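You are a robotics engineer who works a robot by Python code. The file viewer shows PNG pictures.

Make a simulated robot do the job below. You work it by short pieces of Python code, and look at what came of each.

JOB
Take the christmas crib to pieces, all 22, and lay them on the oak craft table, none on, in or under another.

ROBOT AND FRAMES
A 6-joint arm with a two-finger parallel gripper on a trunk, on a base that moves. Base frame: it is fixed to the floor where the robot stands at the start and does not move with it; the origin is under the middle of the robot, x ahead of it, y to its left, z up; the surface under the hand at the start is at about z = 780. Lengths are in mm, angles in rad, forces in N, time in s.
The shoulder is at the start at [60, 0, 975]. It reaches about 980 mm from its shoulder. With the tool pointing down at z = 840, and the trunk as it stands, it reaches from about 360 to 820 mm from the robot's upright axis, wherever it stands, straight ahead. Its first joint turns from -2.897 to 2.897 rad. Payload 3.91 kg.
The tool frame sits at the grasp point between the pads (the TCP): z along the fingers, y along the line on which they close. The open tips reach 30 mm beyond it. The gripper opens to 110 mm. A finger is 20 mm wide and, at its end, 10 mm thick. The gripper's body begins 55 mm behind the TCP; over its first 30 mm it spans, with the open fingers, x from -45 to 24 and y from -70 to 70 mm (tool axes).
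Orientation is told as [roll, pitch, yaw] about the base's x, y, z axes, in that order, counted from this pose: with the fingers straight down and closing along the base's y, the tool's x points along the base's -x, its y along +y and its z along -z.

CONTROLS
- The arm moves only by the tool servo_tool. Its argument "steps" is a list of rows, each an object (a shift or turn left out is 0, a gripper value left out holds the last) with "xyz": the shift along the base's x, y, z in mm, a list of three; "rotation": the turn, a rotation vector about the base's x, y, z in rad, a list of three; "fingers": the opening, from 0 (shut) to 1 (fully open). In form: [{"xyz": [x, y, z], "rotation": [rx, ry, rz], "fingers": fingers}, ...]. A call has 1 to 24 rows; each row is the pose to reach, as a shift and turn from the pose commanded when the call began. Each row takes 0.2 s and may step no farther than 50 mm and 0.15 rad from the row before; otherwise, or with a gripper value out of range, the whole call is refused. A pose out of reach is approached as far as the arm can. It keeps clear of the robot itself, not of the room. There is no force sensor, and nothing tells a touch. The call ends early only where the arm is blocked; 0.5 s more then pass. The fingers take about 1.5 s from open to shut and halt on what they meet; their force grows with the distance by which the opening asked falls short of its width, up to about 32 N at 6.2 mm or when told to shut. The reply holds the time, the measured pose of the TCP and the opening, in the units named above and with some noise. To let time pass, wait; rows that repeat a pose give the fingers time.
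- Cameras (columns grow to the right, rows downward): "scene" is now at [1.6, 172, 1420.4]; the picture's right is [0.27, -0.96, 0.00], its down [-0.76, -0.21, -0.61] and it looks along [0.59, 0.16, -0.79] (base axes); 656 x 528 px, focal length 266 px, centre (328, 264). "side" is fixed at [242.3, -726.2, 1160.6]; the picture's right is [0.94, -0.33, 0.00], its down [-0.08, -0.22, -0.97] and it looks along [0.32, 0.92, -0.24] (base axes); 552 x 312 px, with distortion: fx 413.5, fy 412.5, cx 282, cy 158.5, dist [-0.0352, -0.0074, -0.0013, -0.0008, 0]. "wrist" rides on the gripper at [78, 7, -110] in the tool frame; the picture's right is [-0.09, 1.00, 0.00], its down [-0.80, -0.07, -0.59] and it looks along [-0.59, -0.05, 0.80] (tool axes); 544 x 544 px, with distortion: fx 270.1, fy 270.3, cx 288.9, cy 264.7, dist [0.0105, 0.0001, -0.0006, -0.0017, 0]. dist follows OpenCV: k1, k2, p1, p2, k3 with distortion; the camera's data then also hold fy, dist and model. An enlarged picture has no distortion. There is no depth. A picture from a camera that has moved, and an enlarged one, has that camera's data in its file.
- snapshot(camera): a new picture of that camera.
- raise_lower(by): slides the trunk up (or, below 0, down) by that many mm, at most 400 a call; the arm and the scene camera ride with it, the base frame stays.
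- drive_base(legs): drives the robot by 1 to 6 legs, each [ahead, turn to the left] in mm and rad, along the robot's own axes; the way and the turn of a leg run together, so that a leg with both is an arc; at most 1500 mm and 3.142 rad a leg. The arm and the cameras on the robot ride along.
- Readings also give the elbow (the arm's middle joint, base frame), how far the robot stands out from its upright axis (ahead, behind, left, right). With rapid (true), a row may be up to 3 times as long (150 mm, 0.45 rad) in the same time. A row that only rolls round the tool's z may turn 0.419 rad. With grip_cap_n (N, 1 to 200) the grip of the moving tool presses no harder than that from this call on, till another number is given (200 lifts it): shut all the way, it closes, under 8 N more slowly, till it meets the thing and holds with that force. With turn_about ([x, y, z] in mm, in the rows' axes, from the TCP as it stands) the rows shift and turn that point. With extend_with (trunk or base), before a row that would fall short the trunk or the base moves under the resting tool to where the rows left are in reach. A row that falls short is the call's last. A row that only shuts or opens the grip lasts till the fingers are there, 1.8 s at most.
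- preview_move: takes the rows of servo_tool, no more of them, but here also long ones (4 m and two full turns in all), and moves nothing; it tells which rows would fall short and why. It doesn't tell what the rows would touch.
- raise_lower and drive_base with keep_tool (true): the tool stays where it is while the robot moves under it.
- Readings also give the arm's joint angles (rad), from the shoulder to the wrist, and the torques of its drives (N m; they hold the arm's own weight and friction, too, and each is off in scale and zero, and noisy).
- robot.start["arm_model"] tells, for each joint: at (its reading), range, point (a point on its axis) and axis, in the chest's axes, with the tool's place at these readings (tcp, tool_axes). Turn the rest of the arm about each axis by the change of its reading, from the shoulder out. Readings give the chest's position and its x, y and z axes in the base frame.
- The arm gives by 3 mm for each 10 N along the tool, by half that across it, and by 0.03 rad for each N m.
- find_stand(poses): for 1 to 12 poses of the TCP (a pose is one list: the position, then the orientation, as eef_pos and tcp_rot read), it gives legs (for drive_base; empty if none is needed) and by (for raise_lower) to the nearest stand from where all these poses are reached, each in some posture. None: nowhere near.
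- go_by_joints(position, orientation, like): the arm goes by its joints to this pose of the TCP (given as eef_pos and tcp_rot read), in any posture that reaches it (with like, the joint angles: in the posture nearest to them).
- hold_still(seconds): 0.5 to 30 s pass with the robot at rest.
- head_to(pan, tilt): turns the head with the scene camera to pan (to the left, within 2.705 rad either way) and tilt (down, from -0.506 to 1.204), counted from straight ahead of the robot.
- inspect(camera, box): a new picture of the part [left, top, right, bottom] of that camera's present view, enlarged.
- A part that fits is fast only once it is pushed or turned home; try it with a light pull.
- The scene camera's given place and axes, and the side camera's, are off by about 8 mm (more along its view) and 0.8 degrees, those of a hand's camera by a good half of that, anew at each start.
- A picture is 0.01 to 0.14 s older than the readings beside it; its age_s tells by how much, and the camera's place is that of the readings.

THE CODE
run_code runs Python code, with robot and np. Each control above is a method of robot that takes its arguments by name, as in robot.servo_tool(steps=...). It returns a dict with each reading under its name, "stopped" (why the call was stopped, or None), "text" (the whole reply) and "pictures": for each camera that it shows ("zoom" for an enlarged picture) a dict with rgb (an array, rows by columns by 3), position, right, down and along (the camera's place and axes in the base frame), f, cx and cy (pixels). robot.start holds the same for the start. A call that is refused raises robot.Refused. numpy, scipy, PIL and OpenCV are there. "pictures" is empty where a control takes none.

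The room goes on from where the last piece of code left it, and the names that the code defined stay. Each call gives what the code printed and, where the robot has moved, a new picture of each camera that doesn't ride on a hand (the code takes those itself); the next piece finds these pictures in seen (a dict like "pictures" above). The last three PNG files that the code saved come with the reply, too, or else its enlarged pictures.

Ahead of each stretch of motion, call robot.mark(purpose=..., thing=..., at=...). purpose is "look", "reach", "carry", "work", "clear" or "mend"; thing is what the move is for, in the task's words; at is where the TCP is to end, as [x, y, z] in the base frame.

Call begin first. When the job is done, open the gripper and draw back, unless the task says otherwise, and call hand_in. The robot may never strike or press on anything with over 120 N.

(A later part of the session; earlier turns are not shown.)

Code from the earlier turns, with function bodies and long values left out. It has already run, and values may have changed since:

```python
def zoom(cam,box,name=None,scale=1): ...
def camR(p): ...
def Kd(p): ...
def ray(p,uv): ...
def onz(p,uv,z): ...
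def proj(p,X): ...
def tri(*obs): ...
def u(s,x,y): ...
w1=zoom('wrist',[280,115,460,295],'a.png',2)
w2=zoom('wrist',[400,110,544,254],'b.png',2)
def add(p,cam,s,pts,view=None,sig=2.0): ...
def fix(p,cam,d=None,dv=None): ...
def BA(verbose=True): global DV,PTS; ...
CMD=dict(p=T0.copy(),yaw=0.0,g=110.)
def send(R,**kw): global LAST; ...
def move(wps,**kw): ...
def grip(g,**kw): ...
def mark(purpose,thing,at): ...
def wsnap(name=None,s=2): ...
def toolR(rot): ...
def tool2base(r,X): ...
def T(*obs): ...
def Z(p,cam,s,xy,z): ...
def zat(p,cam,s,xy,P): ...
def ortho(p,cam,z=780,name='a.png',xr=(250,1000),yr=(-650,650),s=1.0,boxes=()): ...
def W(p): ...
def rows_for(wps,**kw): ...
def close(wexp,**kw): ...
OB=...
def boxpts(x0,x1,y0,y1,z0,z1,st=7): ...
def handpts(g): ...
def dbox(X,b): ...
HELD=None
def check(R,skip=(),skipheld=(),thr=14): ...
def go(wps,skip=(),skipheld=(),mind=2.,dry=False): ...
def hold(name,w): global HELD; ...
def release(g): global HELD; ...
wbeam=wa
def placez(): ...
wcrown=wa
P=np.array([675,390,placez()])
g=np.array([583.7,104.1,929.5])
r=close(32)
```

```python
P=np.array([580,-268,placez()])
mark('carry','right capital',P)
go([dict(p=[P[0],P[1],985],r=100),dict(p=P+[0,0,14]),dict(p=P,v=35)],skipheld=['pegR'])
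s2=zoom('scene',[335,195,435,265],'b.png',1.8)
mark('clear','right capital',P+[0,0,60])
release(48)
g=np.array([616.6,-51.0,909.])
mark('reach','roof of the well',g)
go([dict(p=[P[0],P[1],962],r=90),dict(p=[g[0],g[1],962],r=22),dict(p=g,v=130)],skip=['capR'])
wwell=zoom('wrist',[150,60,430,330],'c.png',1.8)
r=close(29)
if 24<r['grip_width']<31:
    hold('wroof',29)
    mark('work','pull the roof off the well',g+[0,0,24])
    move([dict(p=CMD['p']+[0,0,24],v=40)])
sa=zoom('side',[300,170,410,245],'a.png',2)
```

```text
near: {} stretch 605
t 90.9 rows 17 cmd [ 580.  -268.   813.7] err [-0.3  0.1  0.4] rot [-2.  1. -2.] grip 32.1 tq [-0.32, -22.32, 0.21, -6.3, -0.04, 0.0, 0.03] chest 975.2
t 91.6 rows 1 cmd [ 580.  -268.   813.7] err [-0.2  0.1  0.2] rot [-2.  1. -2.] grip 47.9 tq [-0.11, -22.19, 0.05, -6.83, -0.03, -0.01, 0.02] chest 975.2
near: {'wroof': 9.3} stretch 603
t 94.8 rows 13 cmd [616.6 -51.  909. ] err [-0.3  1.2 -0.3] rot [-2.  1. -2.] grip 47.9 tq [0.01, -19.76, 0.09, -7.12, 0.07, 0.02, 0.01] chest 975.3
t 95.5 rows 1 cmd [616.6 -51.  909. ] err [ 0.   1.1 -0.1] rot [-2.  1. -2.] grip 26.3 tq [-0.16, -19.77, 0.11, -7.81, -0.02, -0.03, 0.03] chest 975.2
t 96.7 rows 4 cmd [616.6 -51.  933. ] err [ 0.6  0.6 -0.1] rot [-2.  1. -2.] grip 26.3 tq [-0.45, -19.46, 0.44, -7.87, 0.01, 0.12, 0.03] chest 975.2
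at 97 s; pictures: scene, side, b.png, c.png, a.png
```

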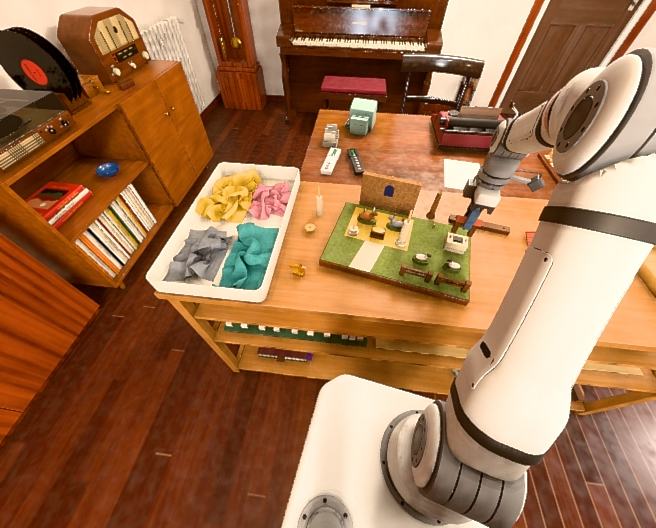

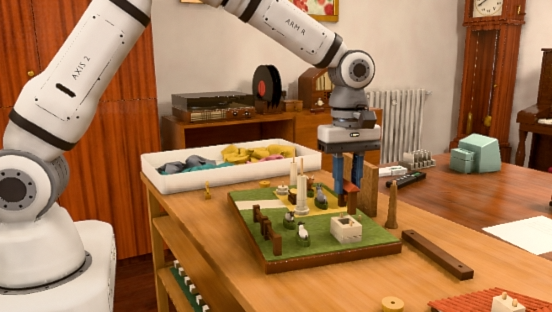

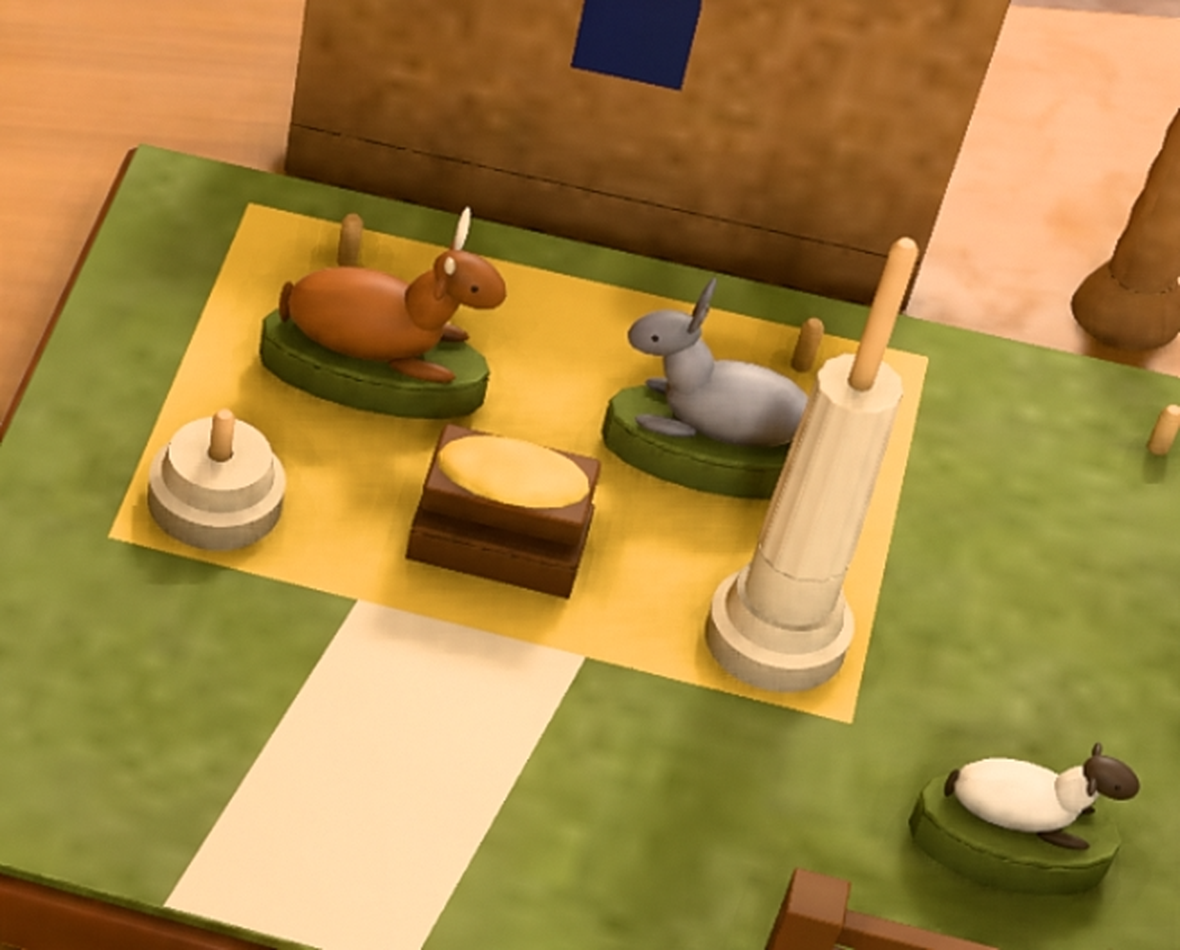

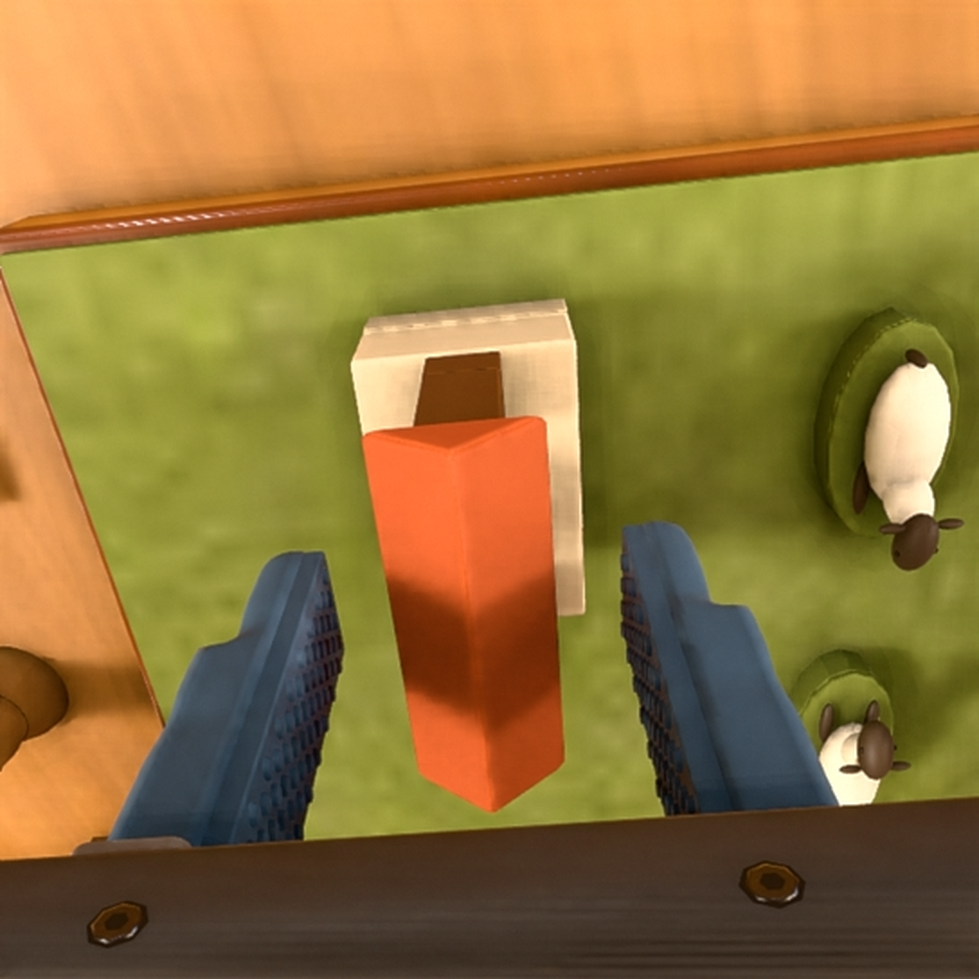

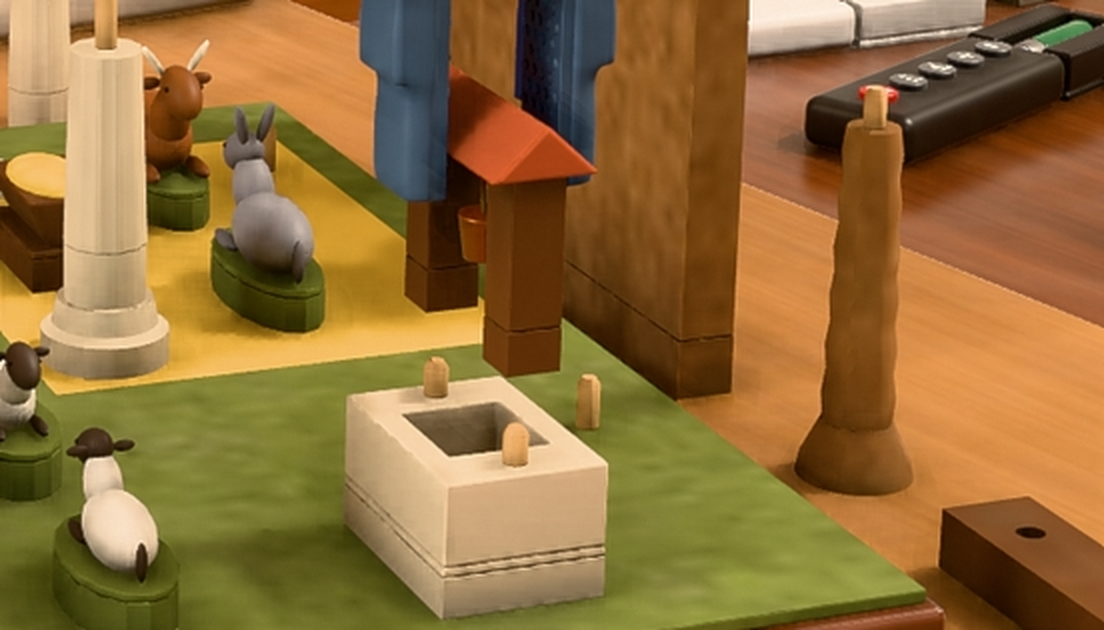

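```python
P=np.array([592,-178,placez()])
mark('carry','roof of the well',P)
go([dict(p=[P[0],P[1],936],r=45),dict(p=P+[0,0,14]),dict(p=P,v=35)])
_=zoom('side',[330,200,450,300],'b.png',1.6)
mark('clear','roof of the well',P+[0,0,50])
release(44)
g=np.array([583.7,104.1,898.])
mark('reach','right column shaft',g)
go([dict(p=[P[0],P[1],935],r=55),dict(p=[g[0]-2,g[1]-45,940]),dict(p=[g[0],g[1],940],r=26),dict(p=g,v=130)],skip=['wroof'])
r=close(21)
if 17<r['grip_width']<24:
    OB['shaftR'][3]=939;del OB['pegR']
    hold('shaftR',21)
    mark('work','pull the right shaft off its foot',g+[0,0,32])
    move([dict(p=CMD['p']+[0,0,32],v=40)])
sa=zoom('side',[260,160,400,260],'a.png',2)
```

```text
near: {} stretch 581
t 98.9 rows 9 cmd [ 592.  -178.   846.5] err [-0.7  0.2  2.8] rot [-2.  1. -2.] grip 26.3 tq [-0.26, -20.96, 0.34, -6.54, 0.01, 0.09, 0.08] chest 975.2
t 99.8 rows 1 cmd [ 592.  -178.   846.5] err [-0.5  0.2  2.6] rot [-2.  1. -2.] grip 43.5 tq [-0.3, -20.88, 0.19, -6.81, 0.02, 0.05, 0.01] chest 975.2
near: {'shaftR': 9.6} stretch 577
t 102.7 rows 12 cmd [583.7 104.1 898. ] err [0.4 0.  0.7] rot [ 0.  1. -2.] grip 43.5 tq [0.3, -18.41, 0.31, -7.19, 0.15, -0.04, 0.0] chest 975.3
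t 103.6 rows 1 cmd [583.7 104.1 898. ] err [ 1.4  0.  -0.8] rot [ 0.  1. -2.] grip 19.9 tq [-0.13, -19.02, 0.43, -7.09, -0.02, 0.04, 0.02] chest 975.2
t 105.0 rows 5 cmd [583.7 104.1 930. ] err [-0.3  0.2  0. ] rot [-2.  1. -2.] grip 19.9 tq [-0.38, -18.27, 0.14, -7.66, 0.03, 0.09, 0.06] chest 975.2
at 105 s; pictures: scene, side, b.png, a.png
```

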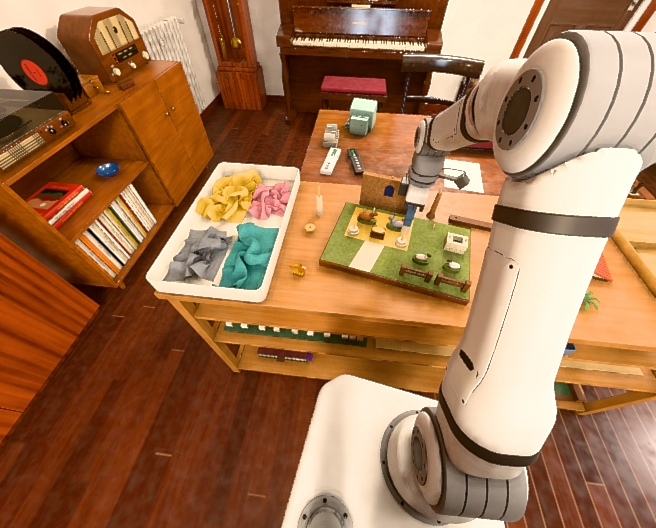

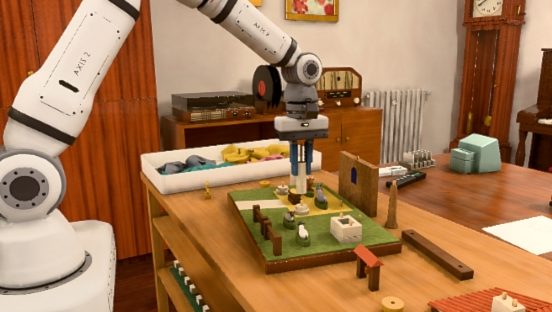

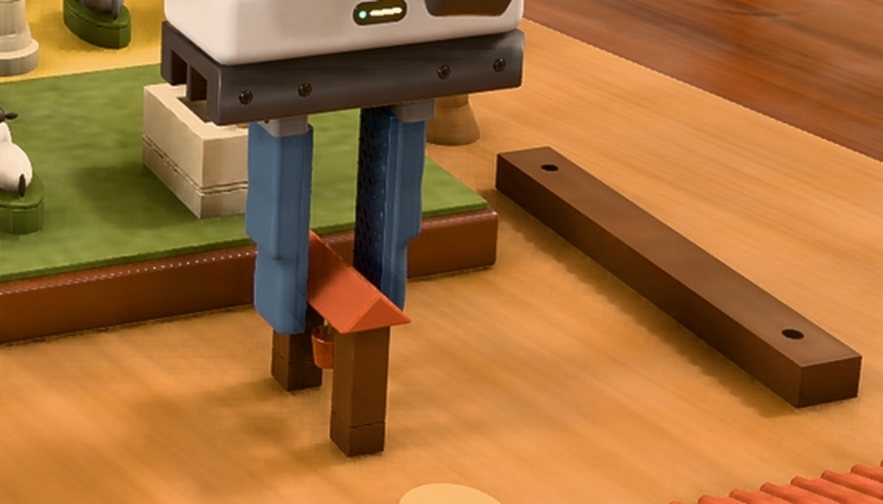

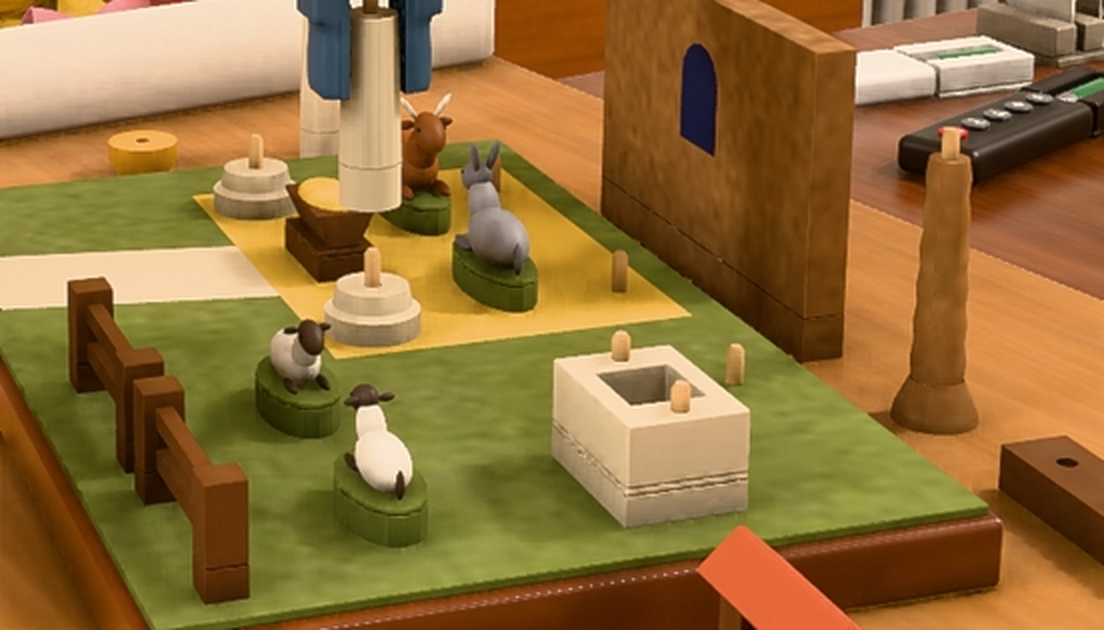

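```python
P=np.array([692,-200,placez()])
mark('carry','right column shaft',P)
go([dict(p=[600,55,948],r=40),dict(p=[P[0],P[1],948],r=65),dict(p=P+[0,0,14]),dict(p=P,v=35)],skipheld=['plR'])
s3=zoom('scene',[335,195,435,265]);s4=zoom('scene',[385,230,480,305],'b.png',1.8);d3=zoom('side',[245,175,355,250],'c.png',2.4)
mark('clear','right column shaft',P+[0,0,80])
release(44)
g=np.array([616.4,-51.0,846.])
mark('reach','well',g)
go([dict(p=[P[0],P[1],915]),dict(p=[P[0],P[1],945],r=12),dict(p=[P[0]-15,P[1]+40,945],r=15,g=64),dict(p=[g[0],g[1],925],r=35),dict(p=g,v=130)])
r=close(43)
if 38<r['grip_width']<46:
    hold('well',43)
    mark('work','pull the well off its pegs',g+[0,0,24])
    move([dict(p=CMD['p']+[0,0,24],v=40)])
sa=zoom('side',[300,180,410,255],'a.png',2)
```

```text
near: {} stretch 675
t 108.0 rows 14 cmd [ 692.  -200.   852.8] err [ 1.1 -0.2 -1. ] rot [ 0.  1. -2.] grip 19.9 tq [0.16, -24.6, -0.06, -7.35, 0.05, -0.17, -0.06] chest 975.3
t 108.8 rows 1 cmd [ 692.  -200.   852.8] err [ 1.3 -0.2 -1.4] rot [ 0.  1. -2.] grip 43.8 tq [-0.26, -25.02, 0.17, -7.59, 0.01, 0.01, 0.01] chest 975.2
near: {'plate': 7.5, 'shaftR': 9.9, 'well': 10.1} stretch 682
t 111.6 rows 11 cmd [616.4 -51.  846. ] err [0.4 1.5 0.8] rot [-2.  2. -2.] grip 63.6 tq [-0.07, -21.04, -0.05, -6.5, 0.03, 0.1, -0.01] chest 975.2
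t 113.1 rows 1 cmd [616.4 -51.  846. ] err [0.1 1.3 1.3] rot [-2.  2. -2.] grip 41.5 tq [-0.41, -20.22, 0.0, -6.71, -0.03, -0.06, 0.0] chest 975.3
t 114.3 rows 4 cmd [616.4 -51.  870. ] err [ 0.8  2.7 -1.1] rot [ 0.  2. -2.] grip 41.5 tq [0.39, -21.08, 0.05, -6.71, -0.01, -0.06, -0.06] chest 975.2
at 114 s; pictures: scene, side, b.png, c.png, a.png
```

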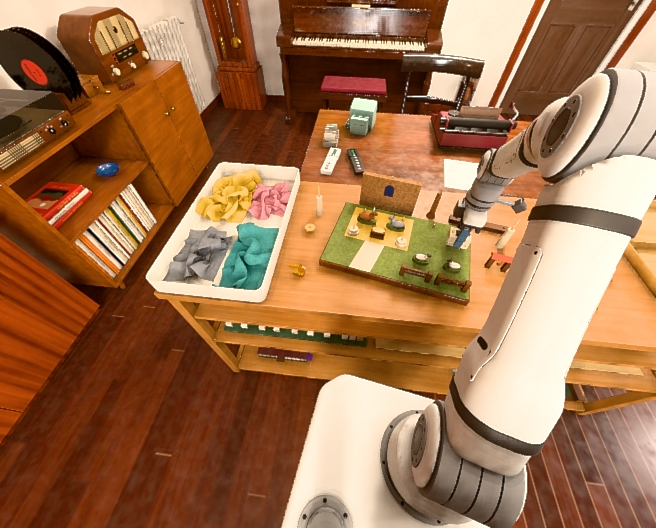

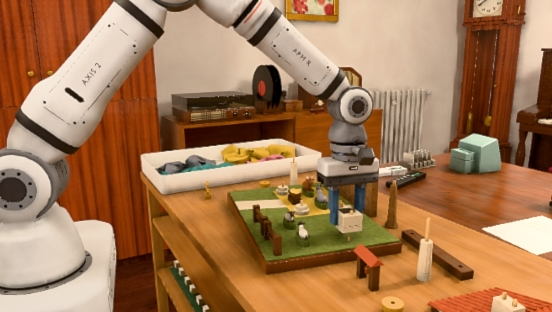

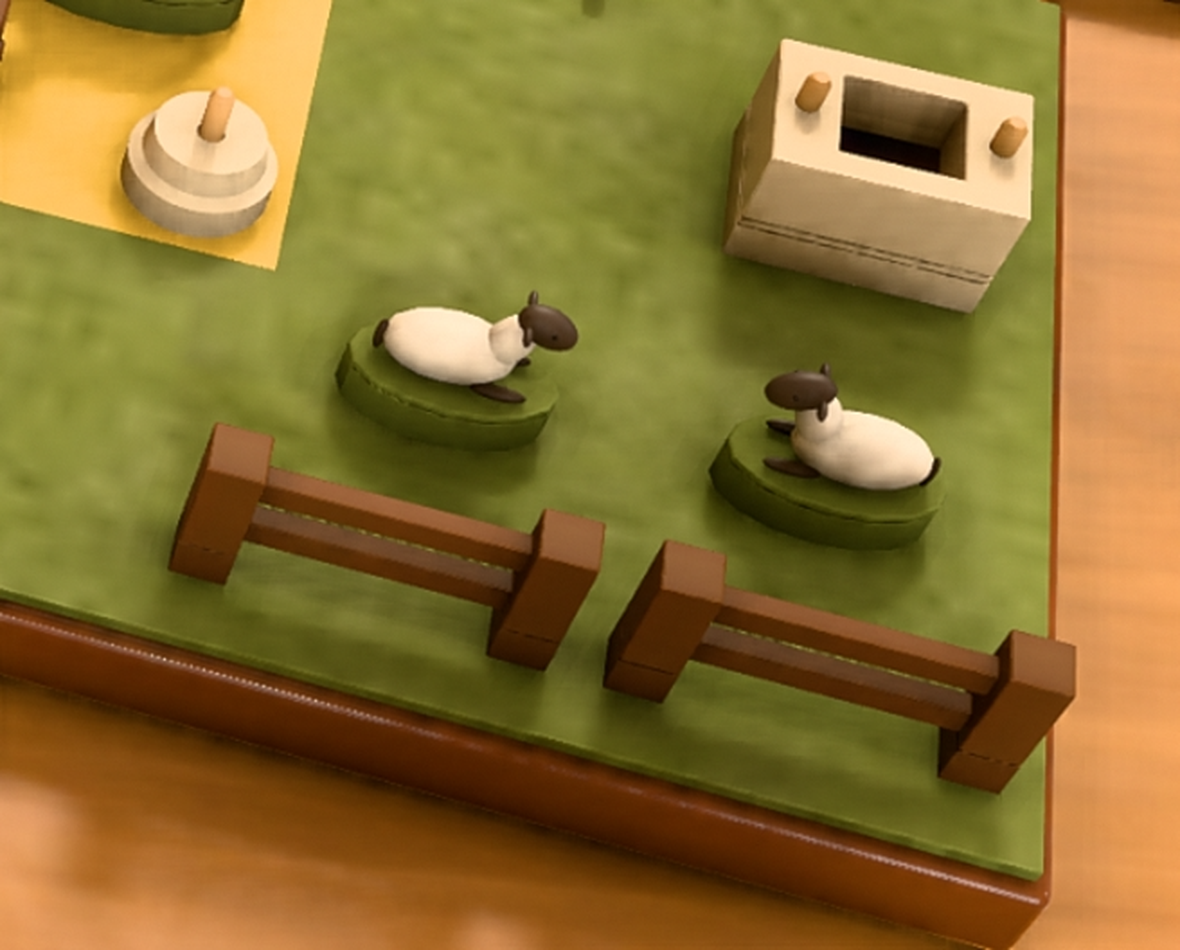

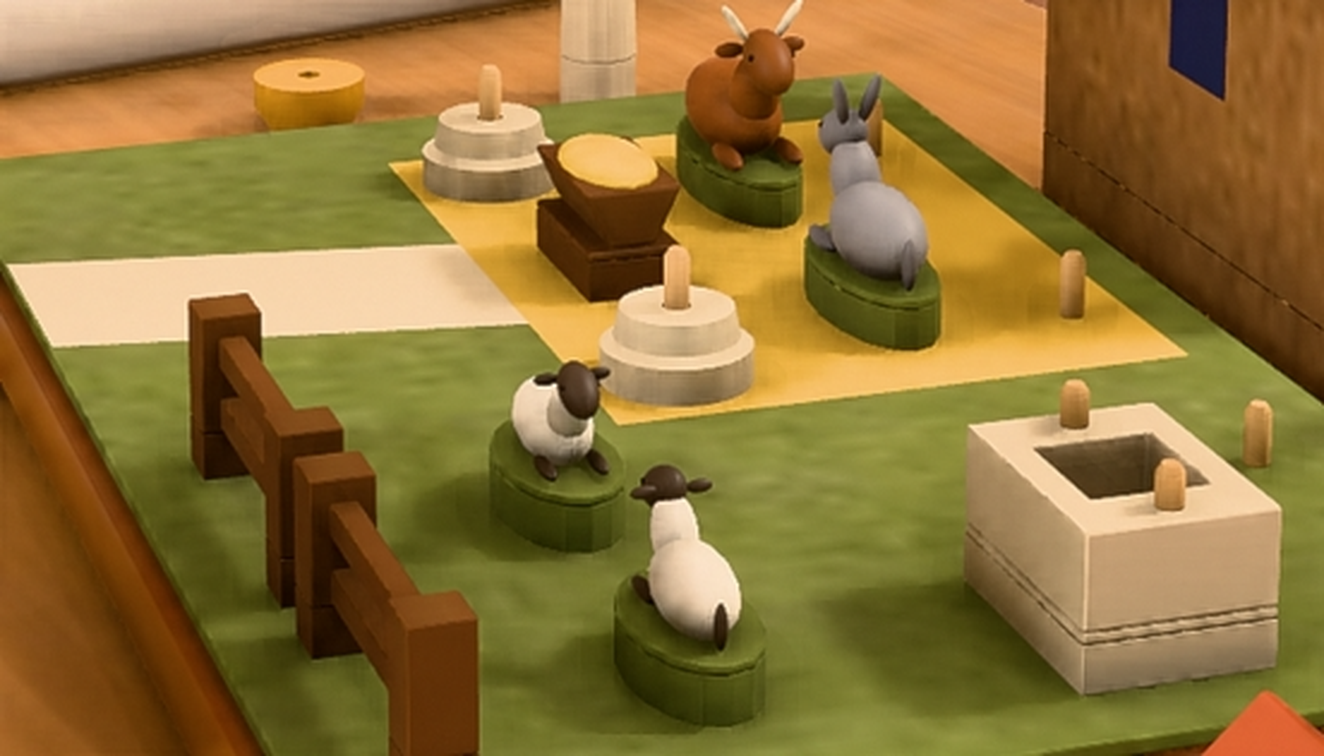

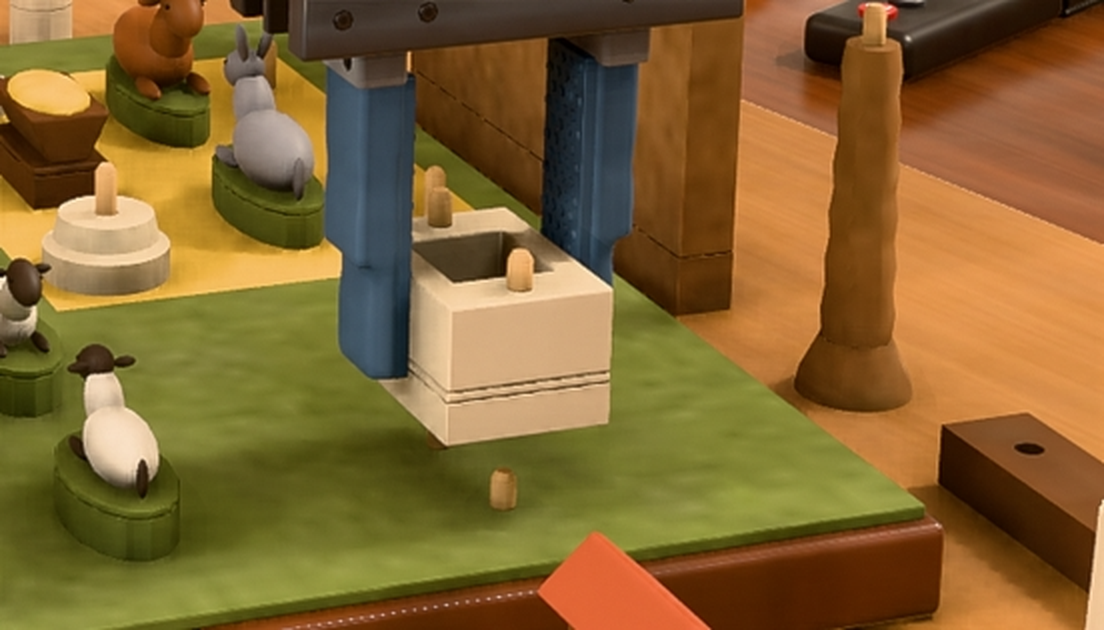

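```python
print('sheepR body',T((d3,'side',2.4,(695,590)),(s4,'scene',1.8,(870,450)),(w1,'wrist',2,(282,509)),(wwell,'wrist',1.8,(908,425))))
print('sheepR head',T((d3,'side',2.4,(665,483)),(s4,'scene',1.8,(800,390)),(w1,'wrist',2,(359,527)),(wwell,'wrist',1.8,(916,542))))
print('sheepR ends',Z(w1,'wrist',2,(198,497),818.5),Z(w1,'wrist',2,(381,500),818.5),Z(s4,'scene',1.8,(718,452),818.5),Z(s4,'scene',1.8,(945,507),818.5))
print('sheepL body',T((d3,'side',2.4,(552,420)),(s4,'scene',1.8,(447,346)),(w1,'wrist',2,(637,495))))
print('sheepL head',T((d3,'side',2.4,(577,390)),(s4,'scene',1.8,(548,328)),(w1,'wrist',2,(576,520)),(wwell,'wrist',1.8,(876,750))))
print('sheepL ends',Z(w1,'wrist',2,(516,488),818.5),Z(w1,'wrist',2,(705,478),818.5),Z(s4,'scene',1.8,(345,350),818.5),Z(s4,'scene',1.8,(558,402),818.5))
print('donkey body',T((d3,'side',2.4,(878,230)),(s2,'scene',1.8,(748,403)),(wbeam,'wrist',2,(219,385)),(wcrown,'wrist',2,(779,778))))
print('donkey head',T((d3,'side',2.4,(843,130)),(s2,'scene',1.8,(663,333)),(wbeam,'wrist',2,(228,520)),(wcrown,'wrist',2,(788,900))))
print('donkey ear',T((d3,'side',2.4,(879,76)),(s2,'scene',1.8,(715,279)),(wbeam,'wrist',2,(174,496))))
print('donkey ends',Z(wbeam,'wrist',2,(203,263),818.5),Z(wbeam,'wrist',2,(258,533),818.5),Z(s2,'scene',1.8,(609,400),818.5),Z(wcrown,'wrist',2,(774,675),818.5))
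print('ox body',T((d3,'side',2.4,(730,103)),(s2,'scene',1.8,(360,313))))
print('ox head',T((d3,'side',2.4,(768,62)),(s2,'scene',1.8,(471,281)),(wbeam,'wrist',2,(278,730))))
print('ox horn',T((d3,'side',2.4,(801,1)),(s2,'scene',1.8,(468,208)),(wbeam,'wrist',2,(230,775))))
print('ox ends',Z(s2,'scene',1.8,(262,322),818.5),Z(s2,'scene',1.8,(489,371),818.5),Z(wbeam,'wrist',2,(293,654),818.5))
for n,(a_,b_) in dict(tFR=((585,199),(587,523)),tBR=((679,188),(600,462)),tFL=((538,146),(421,487)),bFR=((590,301),(568,597)),btFR=((590,262),(576,566)),btFL=((538,201),(412,526))).items():
    print('manger',n,T((d3,'side',2.4,a_),(s2,'scene',1.8,b_)))
print('manger base', Z(wcrown,'wrist',2,(914,815),807.1),Z(wcrown,'wrist',2,(1000,811),807.1), Z(w2,'wrist',2,(341,800),807.1),Z(w2,'wrist',2,(538,793),807.1),Z(w2,'wrist',2,(313,892),807.1))
print('peg tops',T((d3,'side',2.4,(490,67)),(s2,'scene',1.8,(224,413))),T((d3,'side',2.4,(677,248)),(s4,'scene',1.8,(223,90))))
print('rail top',T((d3,'side',2.4,(331,505)),(s4,'scene',1.8,(720,607))),T((d3,'side',2.4,(357,502)),(s4,'scene',1.8,(725,586))))
print('rail wrist',Z(w1,'wrist',2,(189,265),835),Z(w1,'wrist',2,(189,293),835))
```

```text
sheepR body (array([526.8, -47. , 825.7]), [1.1, 1.3, 2.4, 2.4])
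sheepR head (array([527.8, -27.8, 839.6]), [1.2, 0.5, 1.3, 1.9])
sheepR ends [524.1 -66.  818.5] [529.3 -17.8 818.5] [523.8 -18.  818.5] [522.1 -67.1 818.5]
sheepL body (array([530.6,  45.5, 826.5]), [0.6, 0.8, 1.2])
sheepL head (array([530.6,  26.8, 839. ]), [1.2, 0.8, 1.1, 1.8])
sheepL ends [529.2  17.5 818.5] [531.   66.6 818.5] [530.1  65.5 818.5] [528.3  17.4 818.5]
donkey body (array([645. , 122.4, 828.3]), [1.4, 0.6, 1.2, 2.1])
donkey head (array([646.8, 148.3, 845.2]), [1.3, 0.6, 0.8, 1.7])
donkey ear (array([651.2, 139. , 862.4]), [0.1, 0.3, 0.4])
donkey ends [642.4  99.  818.5] [646.8 157.1 818.5] [647.1 158.2 818.5] [645.5  96.9 818.5]
ox body (array([650. , 228.2, 829.3]), [0.2, 0.2])
ox head (array([648.3, 200. , 848.8]), [0.4, 0.5, 0.6])
ox horn (array([659.7, 204.8, 862.7]), [0.2, 0.7, 0.8])
ox ends [650.6 254.4 818.5] [649.1 191.2 818.5] [646.4 189.7 818.5]
manger tFR (array([582.3, 157.3, 834.4]), [0.8, 0.8])
manger tBR (array([606.6, 157.4, 833.7]), [0.2, 0.2])
manger tFL (array([585.3, 200.1, 833.7]), [0.3, 0.3])
manger bFR (array([582.9, 157.4, 807.4]), [0.0, 0.0])
manger btFR (array([583.4, 157.4, 817.9]), [0.6, 0.6])
manger btFL (array([585.4, 200.5, 818.9]), [0.1, 0.1])
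manger base [608.3 153.2 807.1] [585.  155.2 807.1] [583.1 158.6 807.1] [585.4 202.4 807.1] [606.6 157.9 807.1]
peg tops (array([591.9, 253.7, 838.6]), [0.0, 0.0]) (array([584.1, 104.1, 838.8]), [0.2, 0.2])
rail top (array([462.8, -12.6, 839.9]), [0.2, 0.2]) (array([468.1, -13.3, 840.2]), [0.1, 0.1])
rail wrist [460.3 -66.7 835. ] [466.7 -67.  835. ]
at 114 s; pictures: none, as the robot has not moved
```

```python
print(T((d3,'side',2.4,(695,590)),(s4,'scene',1.8,(870,450))),T((d3,'side',2.4,(690,618)),(s4,'scene',1.8,(831,478))))
print(T((d3,'side',2.4,(552,420)),(s4,'scene',1.8,(447,346))),T((d3,'side',2.4,(557,458)),(s4,'scene',1.8,(451,377))))
print(T((d3,'side',2.4,(878,230)),(s2,'scene',1.8,(748,403))))
OB.update(sheepR=[525.3,-42.4,807,846,13,25],sheepL=[529.7,42,807,846,13,25],donkey=[645.2,127.6,807,863,13.5,31],ox=[650,222.6,807,863,14,32],manger=[596,178.7,807,838,12.5,22],
  fenceR=[464.1,-40,807,845,6.6,41.5],fenceL=[469.3,54.8,807,845,6.6,41.5],plR=[584,104.1,807,823,17.5,17.5],plL=[591.8,253.7,807,823,17.5,17.5],
  pegR=[584,104.1,807,839,3,3],pegL=[591.8,253.7,807,839,3,3],peg_w3=[616.5,-51,807,817,3,22])
def fetch(name,label,gz,op,wlo,whi,zt,skip=()):
    b=OB[name];g=np.array([b[0],b[1],gz]);c=CMD['p']
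    mark('reach',label,g)
    d=np.hypot(*(g[:2]-c[:2]))
    go([dict(p=[c[0],c[1],zt],r=min(40,d/2)),dict(p=[g[0],g[1],zt],r=min(28,d/2),g=op),dict(p=g+[0,0,12],v=150),dict(p=g,v=70)],skip=list(skip)+['plate'])
    r=close(whi-1)
    if not wlo<r['grip_width']<whi: raise RuntimeError('grip width')
    hold(name,r['grip_width'])
def deliver(label,xy,pull,zt,op,skipheld=(),pic=None):
    c=CMD['p'];P=np.array([xy[0],xy[1],placez()]);w=HELD['w'];d=np.hypot(*(P[:2]-c[:2]))
    mark('carry',label,P)
    wp=[dict(p=c+[0,0,pull],v=45)] if pull else []
    r=go(wp+[dict(p=[c[0],c[1],zt],r=min(30,d/2)),dict(p=[P[0],P[1],zt],r=min(40,d/2)),dict(p=P+[0,0,14]),dict(p=P,v=35)],skip=['plate'],skipheld=list(skipheld)+['plate'])
    if pic: zoom('wrist',[170,110,410,330],pic,1.4)
    if abs(r['grip_width']-w)>1.5: raise RuntimeError('grip changed')
    mark('clear',label,P+[0,0,60])
    release(op)
deliver('well',(515,-178),0,905,60)
fetch('sheepR','right sheep',841.5,44,22,28,905,skip=['well'])
deliver('right sheep',(440,-172),14,903,42,pic='b.png')
fetch('fenceR','right fence',845,30,3,9,905,skip=['sheepR'])
_=zoom('wrist',[170,60,410,330],'c.png',1.4)
```

```text
(array([525.8, -47.8, 827. ]), [0.4, 0.4]) (array([525.5, -43.1, 817.9]), [1.2, 1.2])
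(array([530.7,  44.7, 826.4]), [0.1, 0.1]) (array([529.9,  41.3, 818.4]), [0.8, 0.8])
(array([644.2, 122.9, 829.4]), [0.2, 0.2])
near: {} stretch 569
t 116.9 rows 11 cmd [ 515.  -178.   818.9] err [-2.1  1.  -0.1] rot [ 0.  1. -2.] grip 41.6 tq [-0.33, -18.65, 0.06, -5.78, -0.04, 0.15, 0.06] chest 975.2
t 117.6 rows 1 cmd [ 515.  -178.   818.9] err [-0.5  0.  -1.3] rot [ 0.  1. -2.] grip 60.4 tq [-0.29, -18.62, 0.25, -5.64, -0.03, 0.02, 0.0] chest 975.2
near: {'sheepR': 9.0} stretch 501
t 120.0 rows 10 cmd [525.3 -42.4 841.5] err [-1.8  2.3 -0.9] rot [-2.  2. -2.] grip 44.8 tq [0.08, -17.37, 0.05, -5.36, 0.06, -0.02, 0.01] chest 975.3
t 121.0 rows 1 cmd [525.3 -42.4 841.5] err [0.4 1.1 1. ] rot [-4.  4. -2.] grip 25.8 tq [-0.3, -16.58, 0.2, -4.11, 0.0, 0.71, 0.02] chest 975.2
near: {} stretch 480
t 123.7 rows 12 cmd [ 440.  -172.   814.1] err [-0.5  0.4  0.1] rot [ 0.  2. -2.] grip 25.8 tq [-0.01, -14.48, 0.38, -4.44, -0.04, 0.05, 0.03] chest 975.3
t 124.5 rows 1 cmd [ 440.  -172.   814.1] err [-0.5  0.4 -0.2] rot [ 0.  2. -2.] grip 41.8 tq [-0.08, -15.58, 0.48, -4.78, 0.04, -0.01, 0.0] chest 975.2
near: {'well': 13.9, 'fenceR': 8.4} stretch 433
t 126.9 rows 10 cmd [464.1 -40.  845. ] err [-0.6 -0.7 -0.5] rot [ 0.  2. -2.] grip 29.9 tq [-0.06, -14.57, 0.4, -4.99, 0.07, -0.04, -0.03] chest 975.3
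t 127.7 rows 1 cmd [464.1 -40.  845. ] err [ 0.1 -1.   0.4] rot [-2.  2. -2.] grip 5.4 tq [0.0, -14.01, 0.55, -3.44, -0.01, 0.58, 0.07] chest 975.3
at 128 s; pictures: scene, side, b.png, c.png
```

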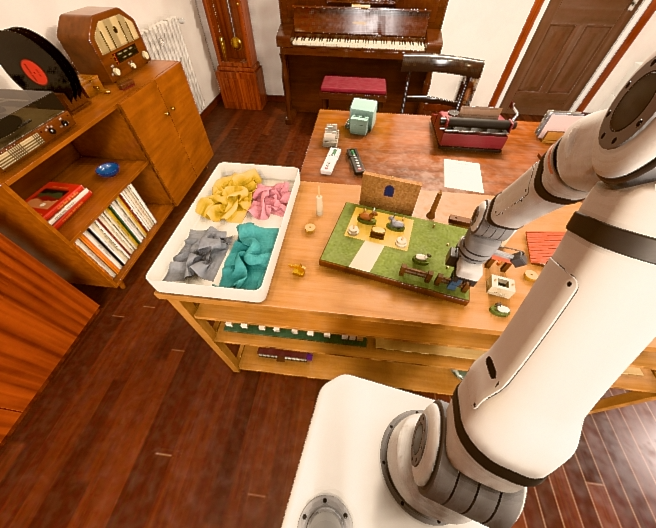

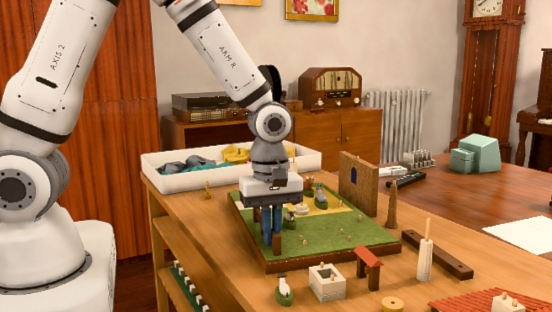

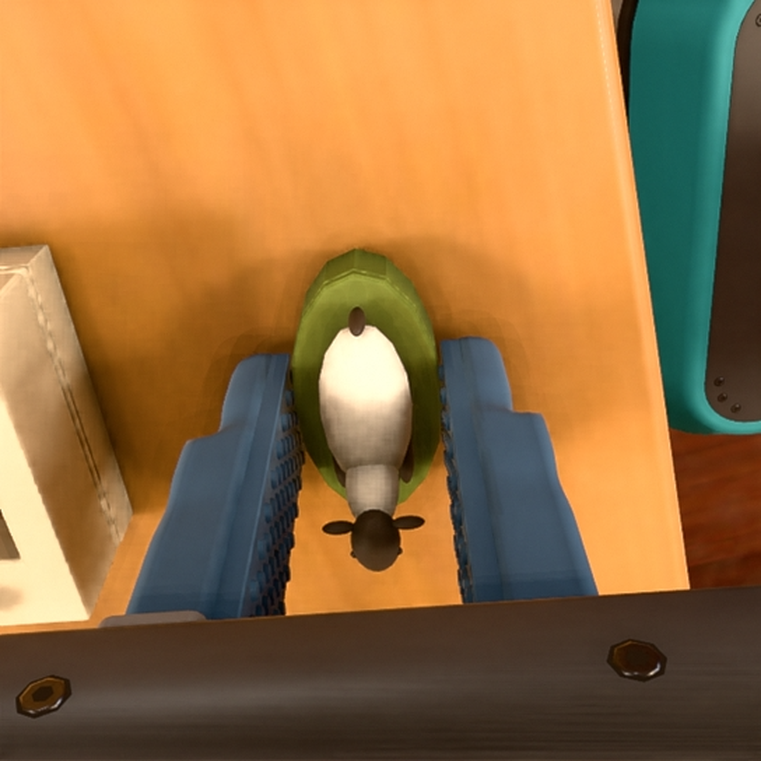

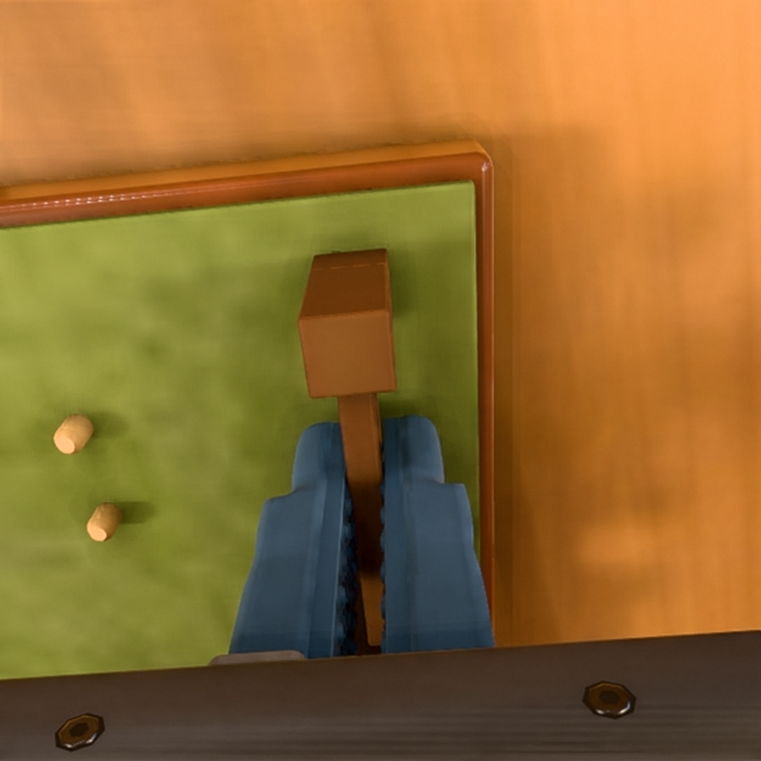

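```python
deliver('right fence',(457,-283),14,905,26)
fetch('plR','right column foot',841.0,54,31,37,905,skip=['fenceR'])
deliver('right column foot',(519,-274),36,915,50,skipheld=['pegR'],pic='b.png')
fetch('sheepL','left sheep',841.5,44,22,28,905,skip=['plR'])
_=zoom('side',[230,180,460,312],'a.png',2)
```

```text
near: {'held/fenceL': 10.9} stretch 498
t 131.0 rows 14 cmd [ 457. -283.  817.] err [-0.8  1.6 -0.2] rot [ 0.  2. -2.] grip 5.3 tq [0.16, -18.72, 0.37, -5.35, 0.09, -0.07, -0.01] chest 975.3
t 131.7 rows 1 cmd [ 457. -283.  817.] err [-0.7  1.6 -0.4] rot [ 0.  2. -2.] grip 26.1 tq [-0.32, -18.16, 0.46, -5.85, 0.0, 0.01, 0.0] chest 975.2
near: {'plR': 9.5, 'donkey': 2.4} stretch 546
t 135.3 rows 16 cmd [584.  104.1 841. ] err [ 0.2  3.2 -0.4] rot [ 1. -3. -1.] grip 54.5 tq [-0.22, -19.69, 0.17, -6.56, 0.09, -0.05, -0.01] chest 975.3
t 136.2 rows 1 cmd [584.  104.1 841. ] err [ 0.   3.2 -0.1] rot [ 3. -3. -1.] grip 35.0 tq [-0.11, -19.37, 0.26, -6.4, 0.06, -0.07, -0.01] chest 975.2
near: {'donkey': 11.9, 'capR': 12.8} stretch 548
t 140.4 rows 20 cmd [ 519.  -274.   812.5] err [0.2 1.5 0.1] rot [ 2.  1. -2.] grip 35.0 tq [-0.7, -20.19, 0.08, -5.69, 0.13, -0.04, -0.06] chest 975.3
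t 141.2 rows 1 cmd [ 519.  -274.   812.5] err [ 0.4  1.5 -0.3] rot [ 2.  1. -2.] grip 49.7 tq [-0.33, -20.32, 0.13, -6.17, 0.0, 0.06, 0.01] chest 975.2
near: {'capR': 9.7, 'fenceR': 13.9, 'sheepL': 9.0} stretch 545
t 144.4 rows 14 cmd [529.7  42.  841.5] err [-2.3  3.2 -1. ] rot [ 2.  3. -2.] grip 44.0 tq [-0.11, -17.42, 0.21, -5.53, 0.06, -0.03, 0.0] chest 975.3
t 145.4 rows 1 cmd [529.7  42.  841.5] err [0.5 2.1 0.7] rot [-4.  5. -2.] grip 26.1 tq [-0.44, -16.73, 0.21, -4.09, 0.06, 0.69, 0.02] chest 975.2
at 145 s; pictures: scene, side, b.png, a.png
```

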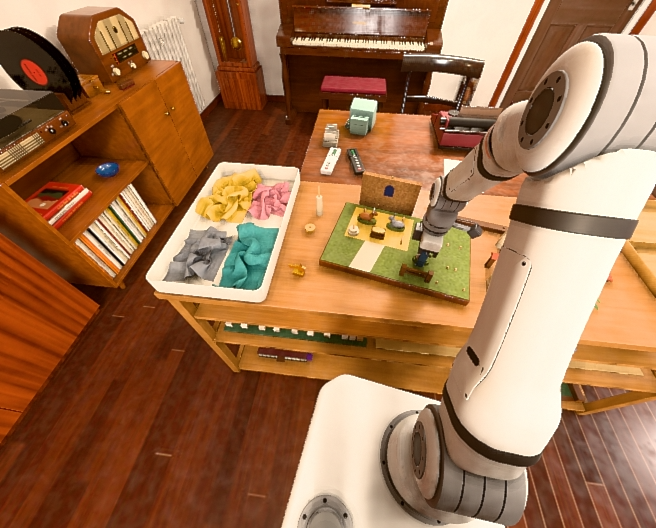

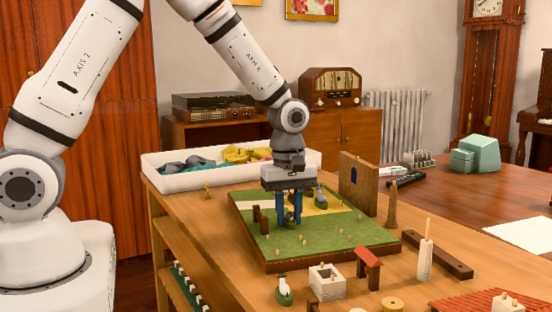

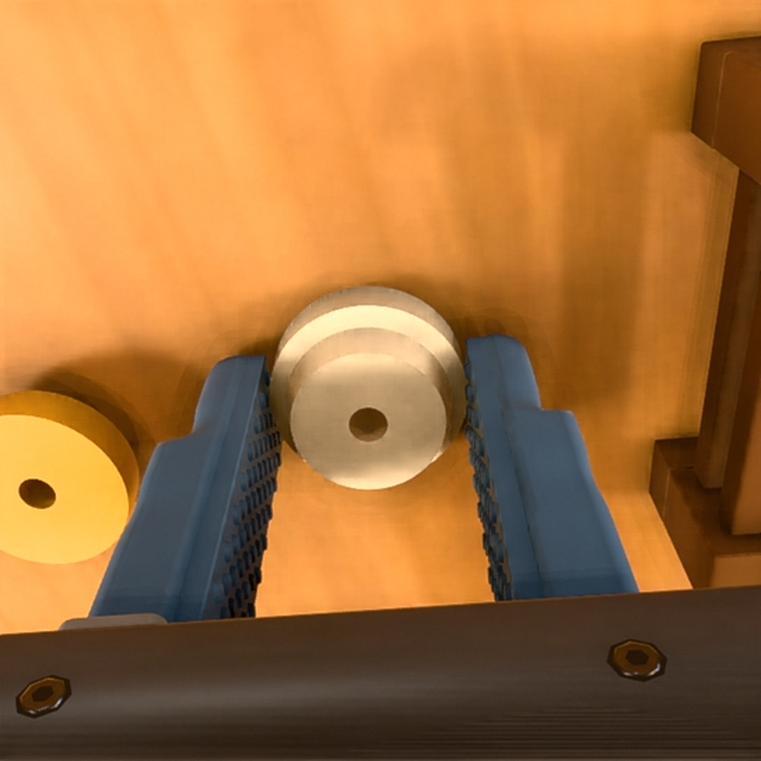

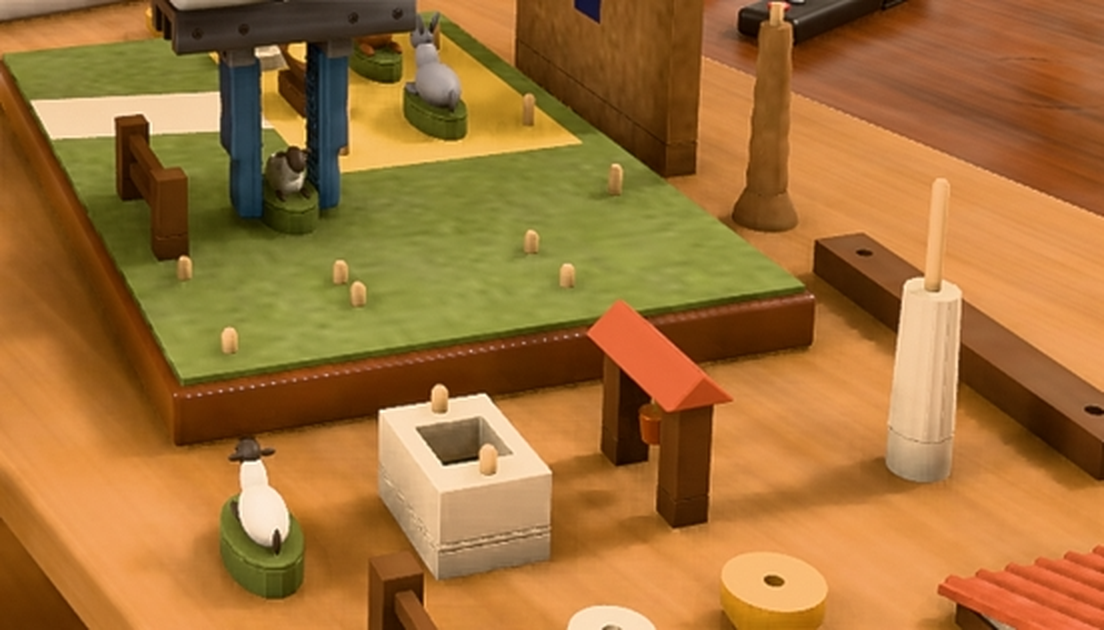

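```python
pv=robot.preview_move(steps=[dict(xyz=[float(v) for v in np.array(q)-CMD['p']]) for q in([398,35,905],[398,35,813],[393,132,905],[393,132,816],[388,230,813],[386,308,813])])['text'];print(pv)
assert 'every row' in pv
OB['donkey'][0]=644.8
deliver('left sheep',(398,35),14,905,40,pic='b.png')
fetch('fenceL','left fence',845,30,3,9,905,skip=['sheepL'])
deliver('left fence',(393,132),14,895,26)
fetch('donkey','donkey',841.5,44,21,30,915,skip=['fenceL'])
_=zoom('wrist',[150,90,430,330],'c.png',1.4)
```

```text
every row is in reach
near: {} stretch 484
t 148.2 rows 12 cmd [398.   35.  813.8] err [-0.1  0.8 -0.3] rot [ 2.  4. -1.] grip 26.1 tq [-0.51, -12.57, -0.02, -4.09, 0.04, -0.04, 0.05] chest 975.2
t 149.1 rows 1 cmd [398.   35.  813.8] err [-0.1  0.8 -0.3] rot [ 0.  4. -1.] grip 40.0 tq [-0.37, -12.33, 0.5, -4.15, 0.0, 0.05, 0.01] chest 975.2
near: {'fenceL': 8.3} stretch 426
t 151.2 rows 8 cmd [469.3  54.8 845. ] err [-0.4  0.4 -0.7] rot [ 0.  4. -1.] grip 29.8 tq [0.0, -14.17, 0.22, -5.08, 0.01, 0.01, 0.01] chest 975.3
t 152.1 rows 1 cmd [469.3  54.8 845. ] err [-0.5  0.4 -1.2] rot [ 0.  4. -1.] grip 5.3 tq [-0.13, -14.83, 0.19, -5.11, 0.02, 0.06, 0.0] chest 975.2
near: {} stretch 426
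t 154.7 rows 11 cmd [393.  132.  815.4] err [0.4 1.4 1.3] rot [ 0.  4. -1.] grip 5.3 tq [-0.41, -10.93, 0.57, -3.08, 0.16, -0.26, -0.1] chest 975.4
t 155.5 rows 1 cmd [393.  132.  815.4] err [ 0.1  0.6 -0.8] rot [ 0.  4. -1.] grip 26.5 tq [-0.12, -13.79, 0.28, -4.14, 0.0, 0.02, 0.0] chest 975.2
near: {'donkey': 7.2, 'pegs_w2': 10.9} stretch 611
t 158.5 rows 13 cmd [644.8 127.6 841.5] err [-1.   0.7 -1.8] rot [0. 2. 1.] grip 44.4 tq [-0.39, -22.83, 0.34, -6.69, -0.04, -0.03, 0.05] chest 975.3
t 159.5 rows 1 cmd [644.8 127.6 841.5] err [-0.5  1.3  0.2] rot [-1.  1. -0.] grip 25.7 tq [0.29, -21.96, 0.06, -5.69, 0.09, 0.53, -0.02] chest 975.3
at 160 s; pictures: scene, side, b.png, c.png
```

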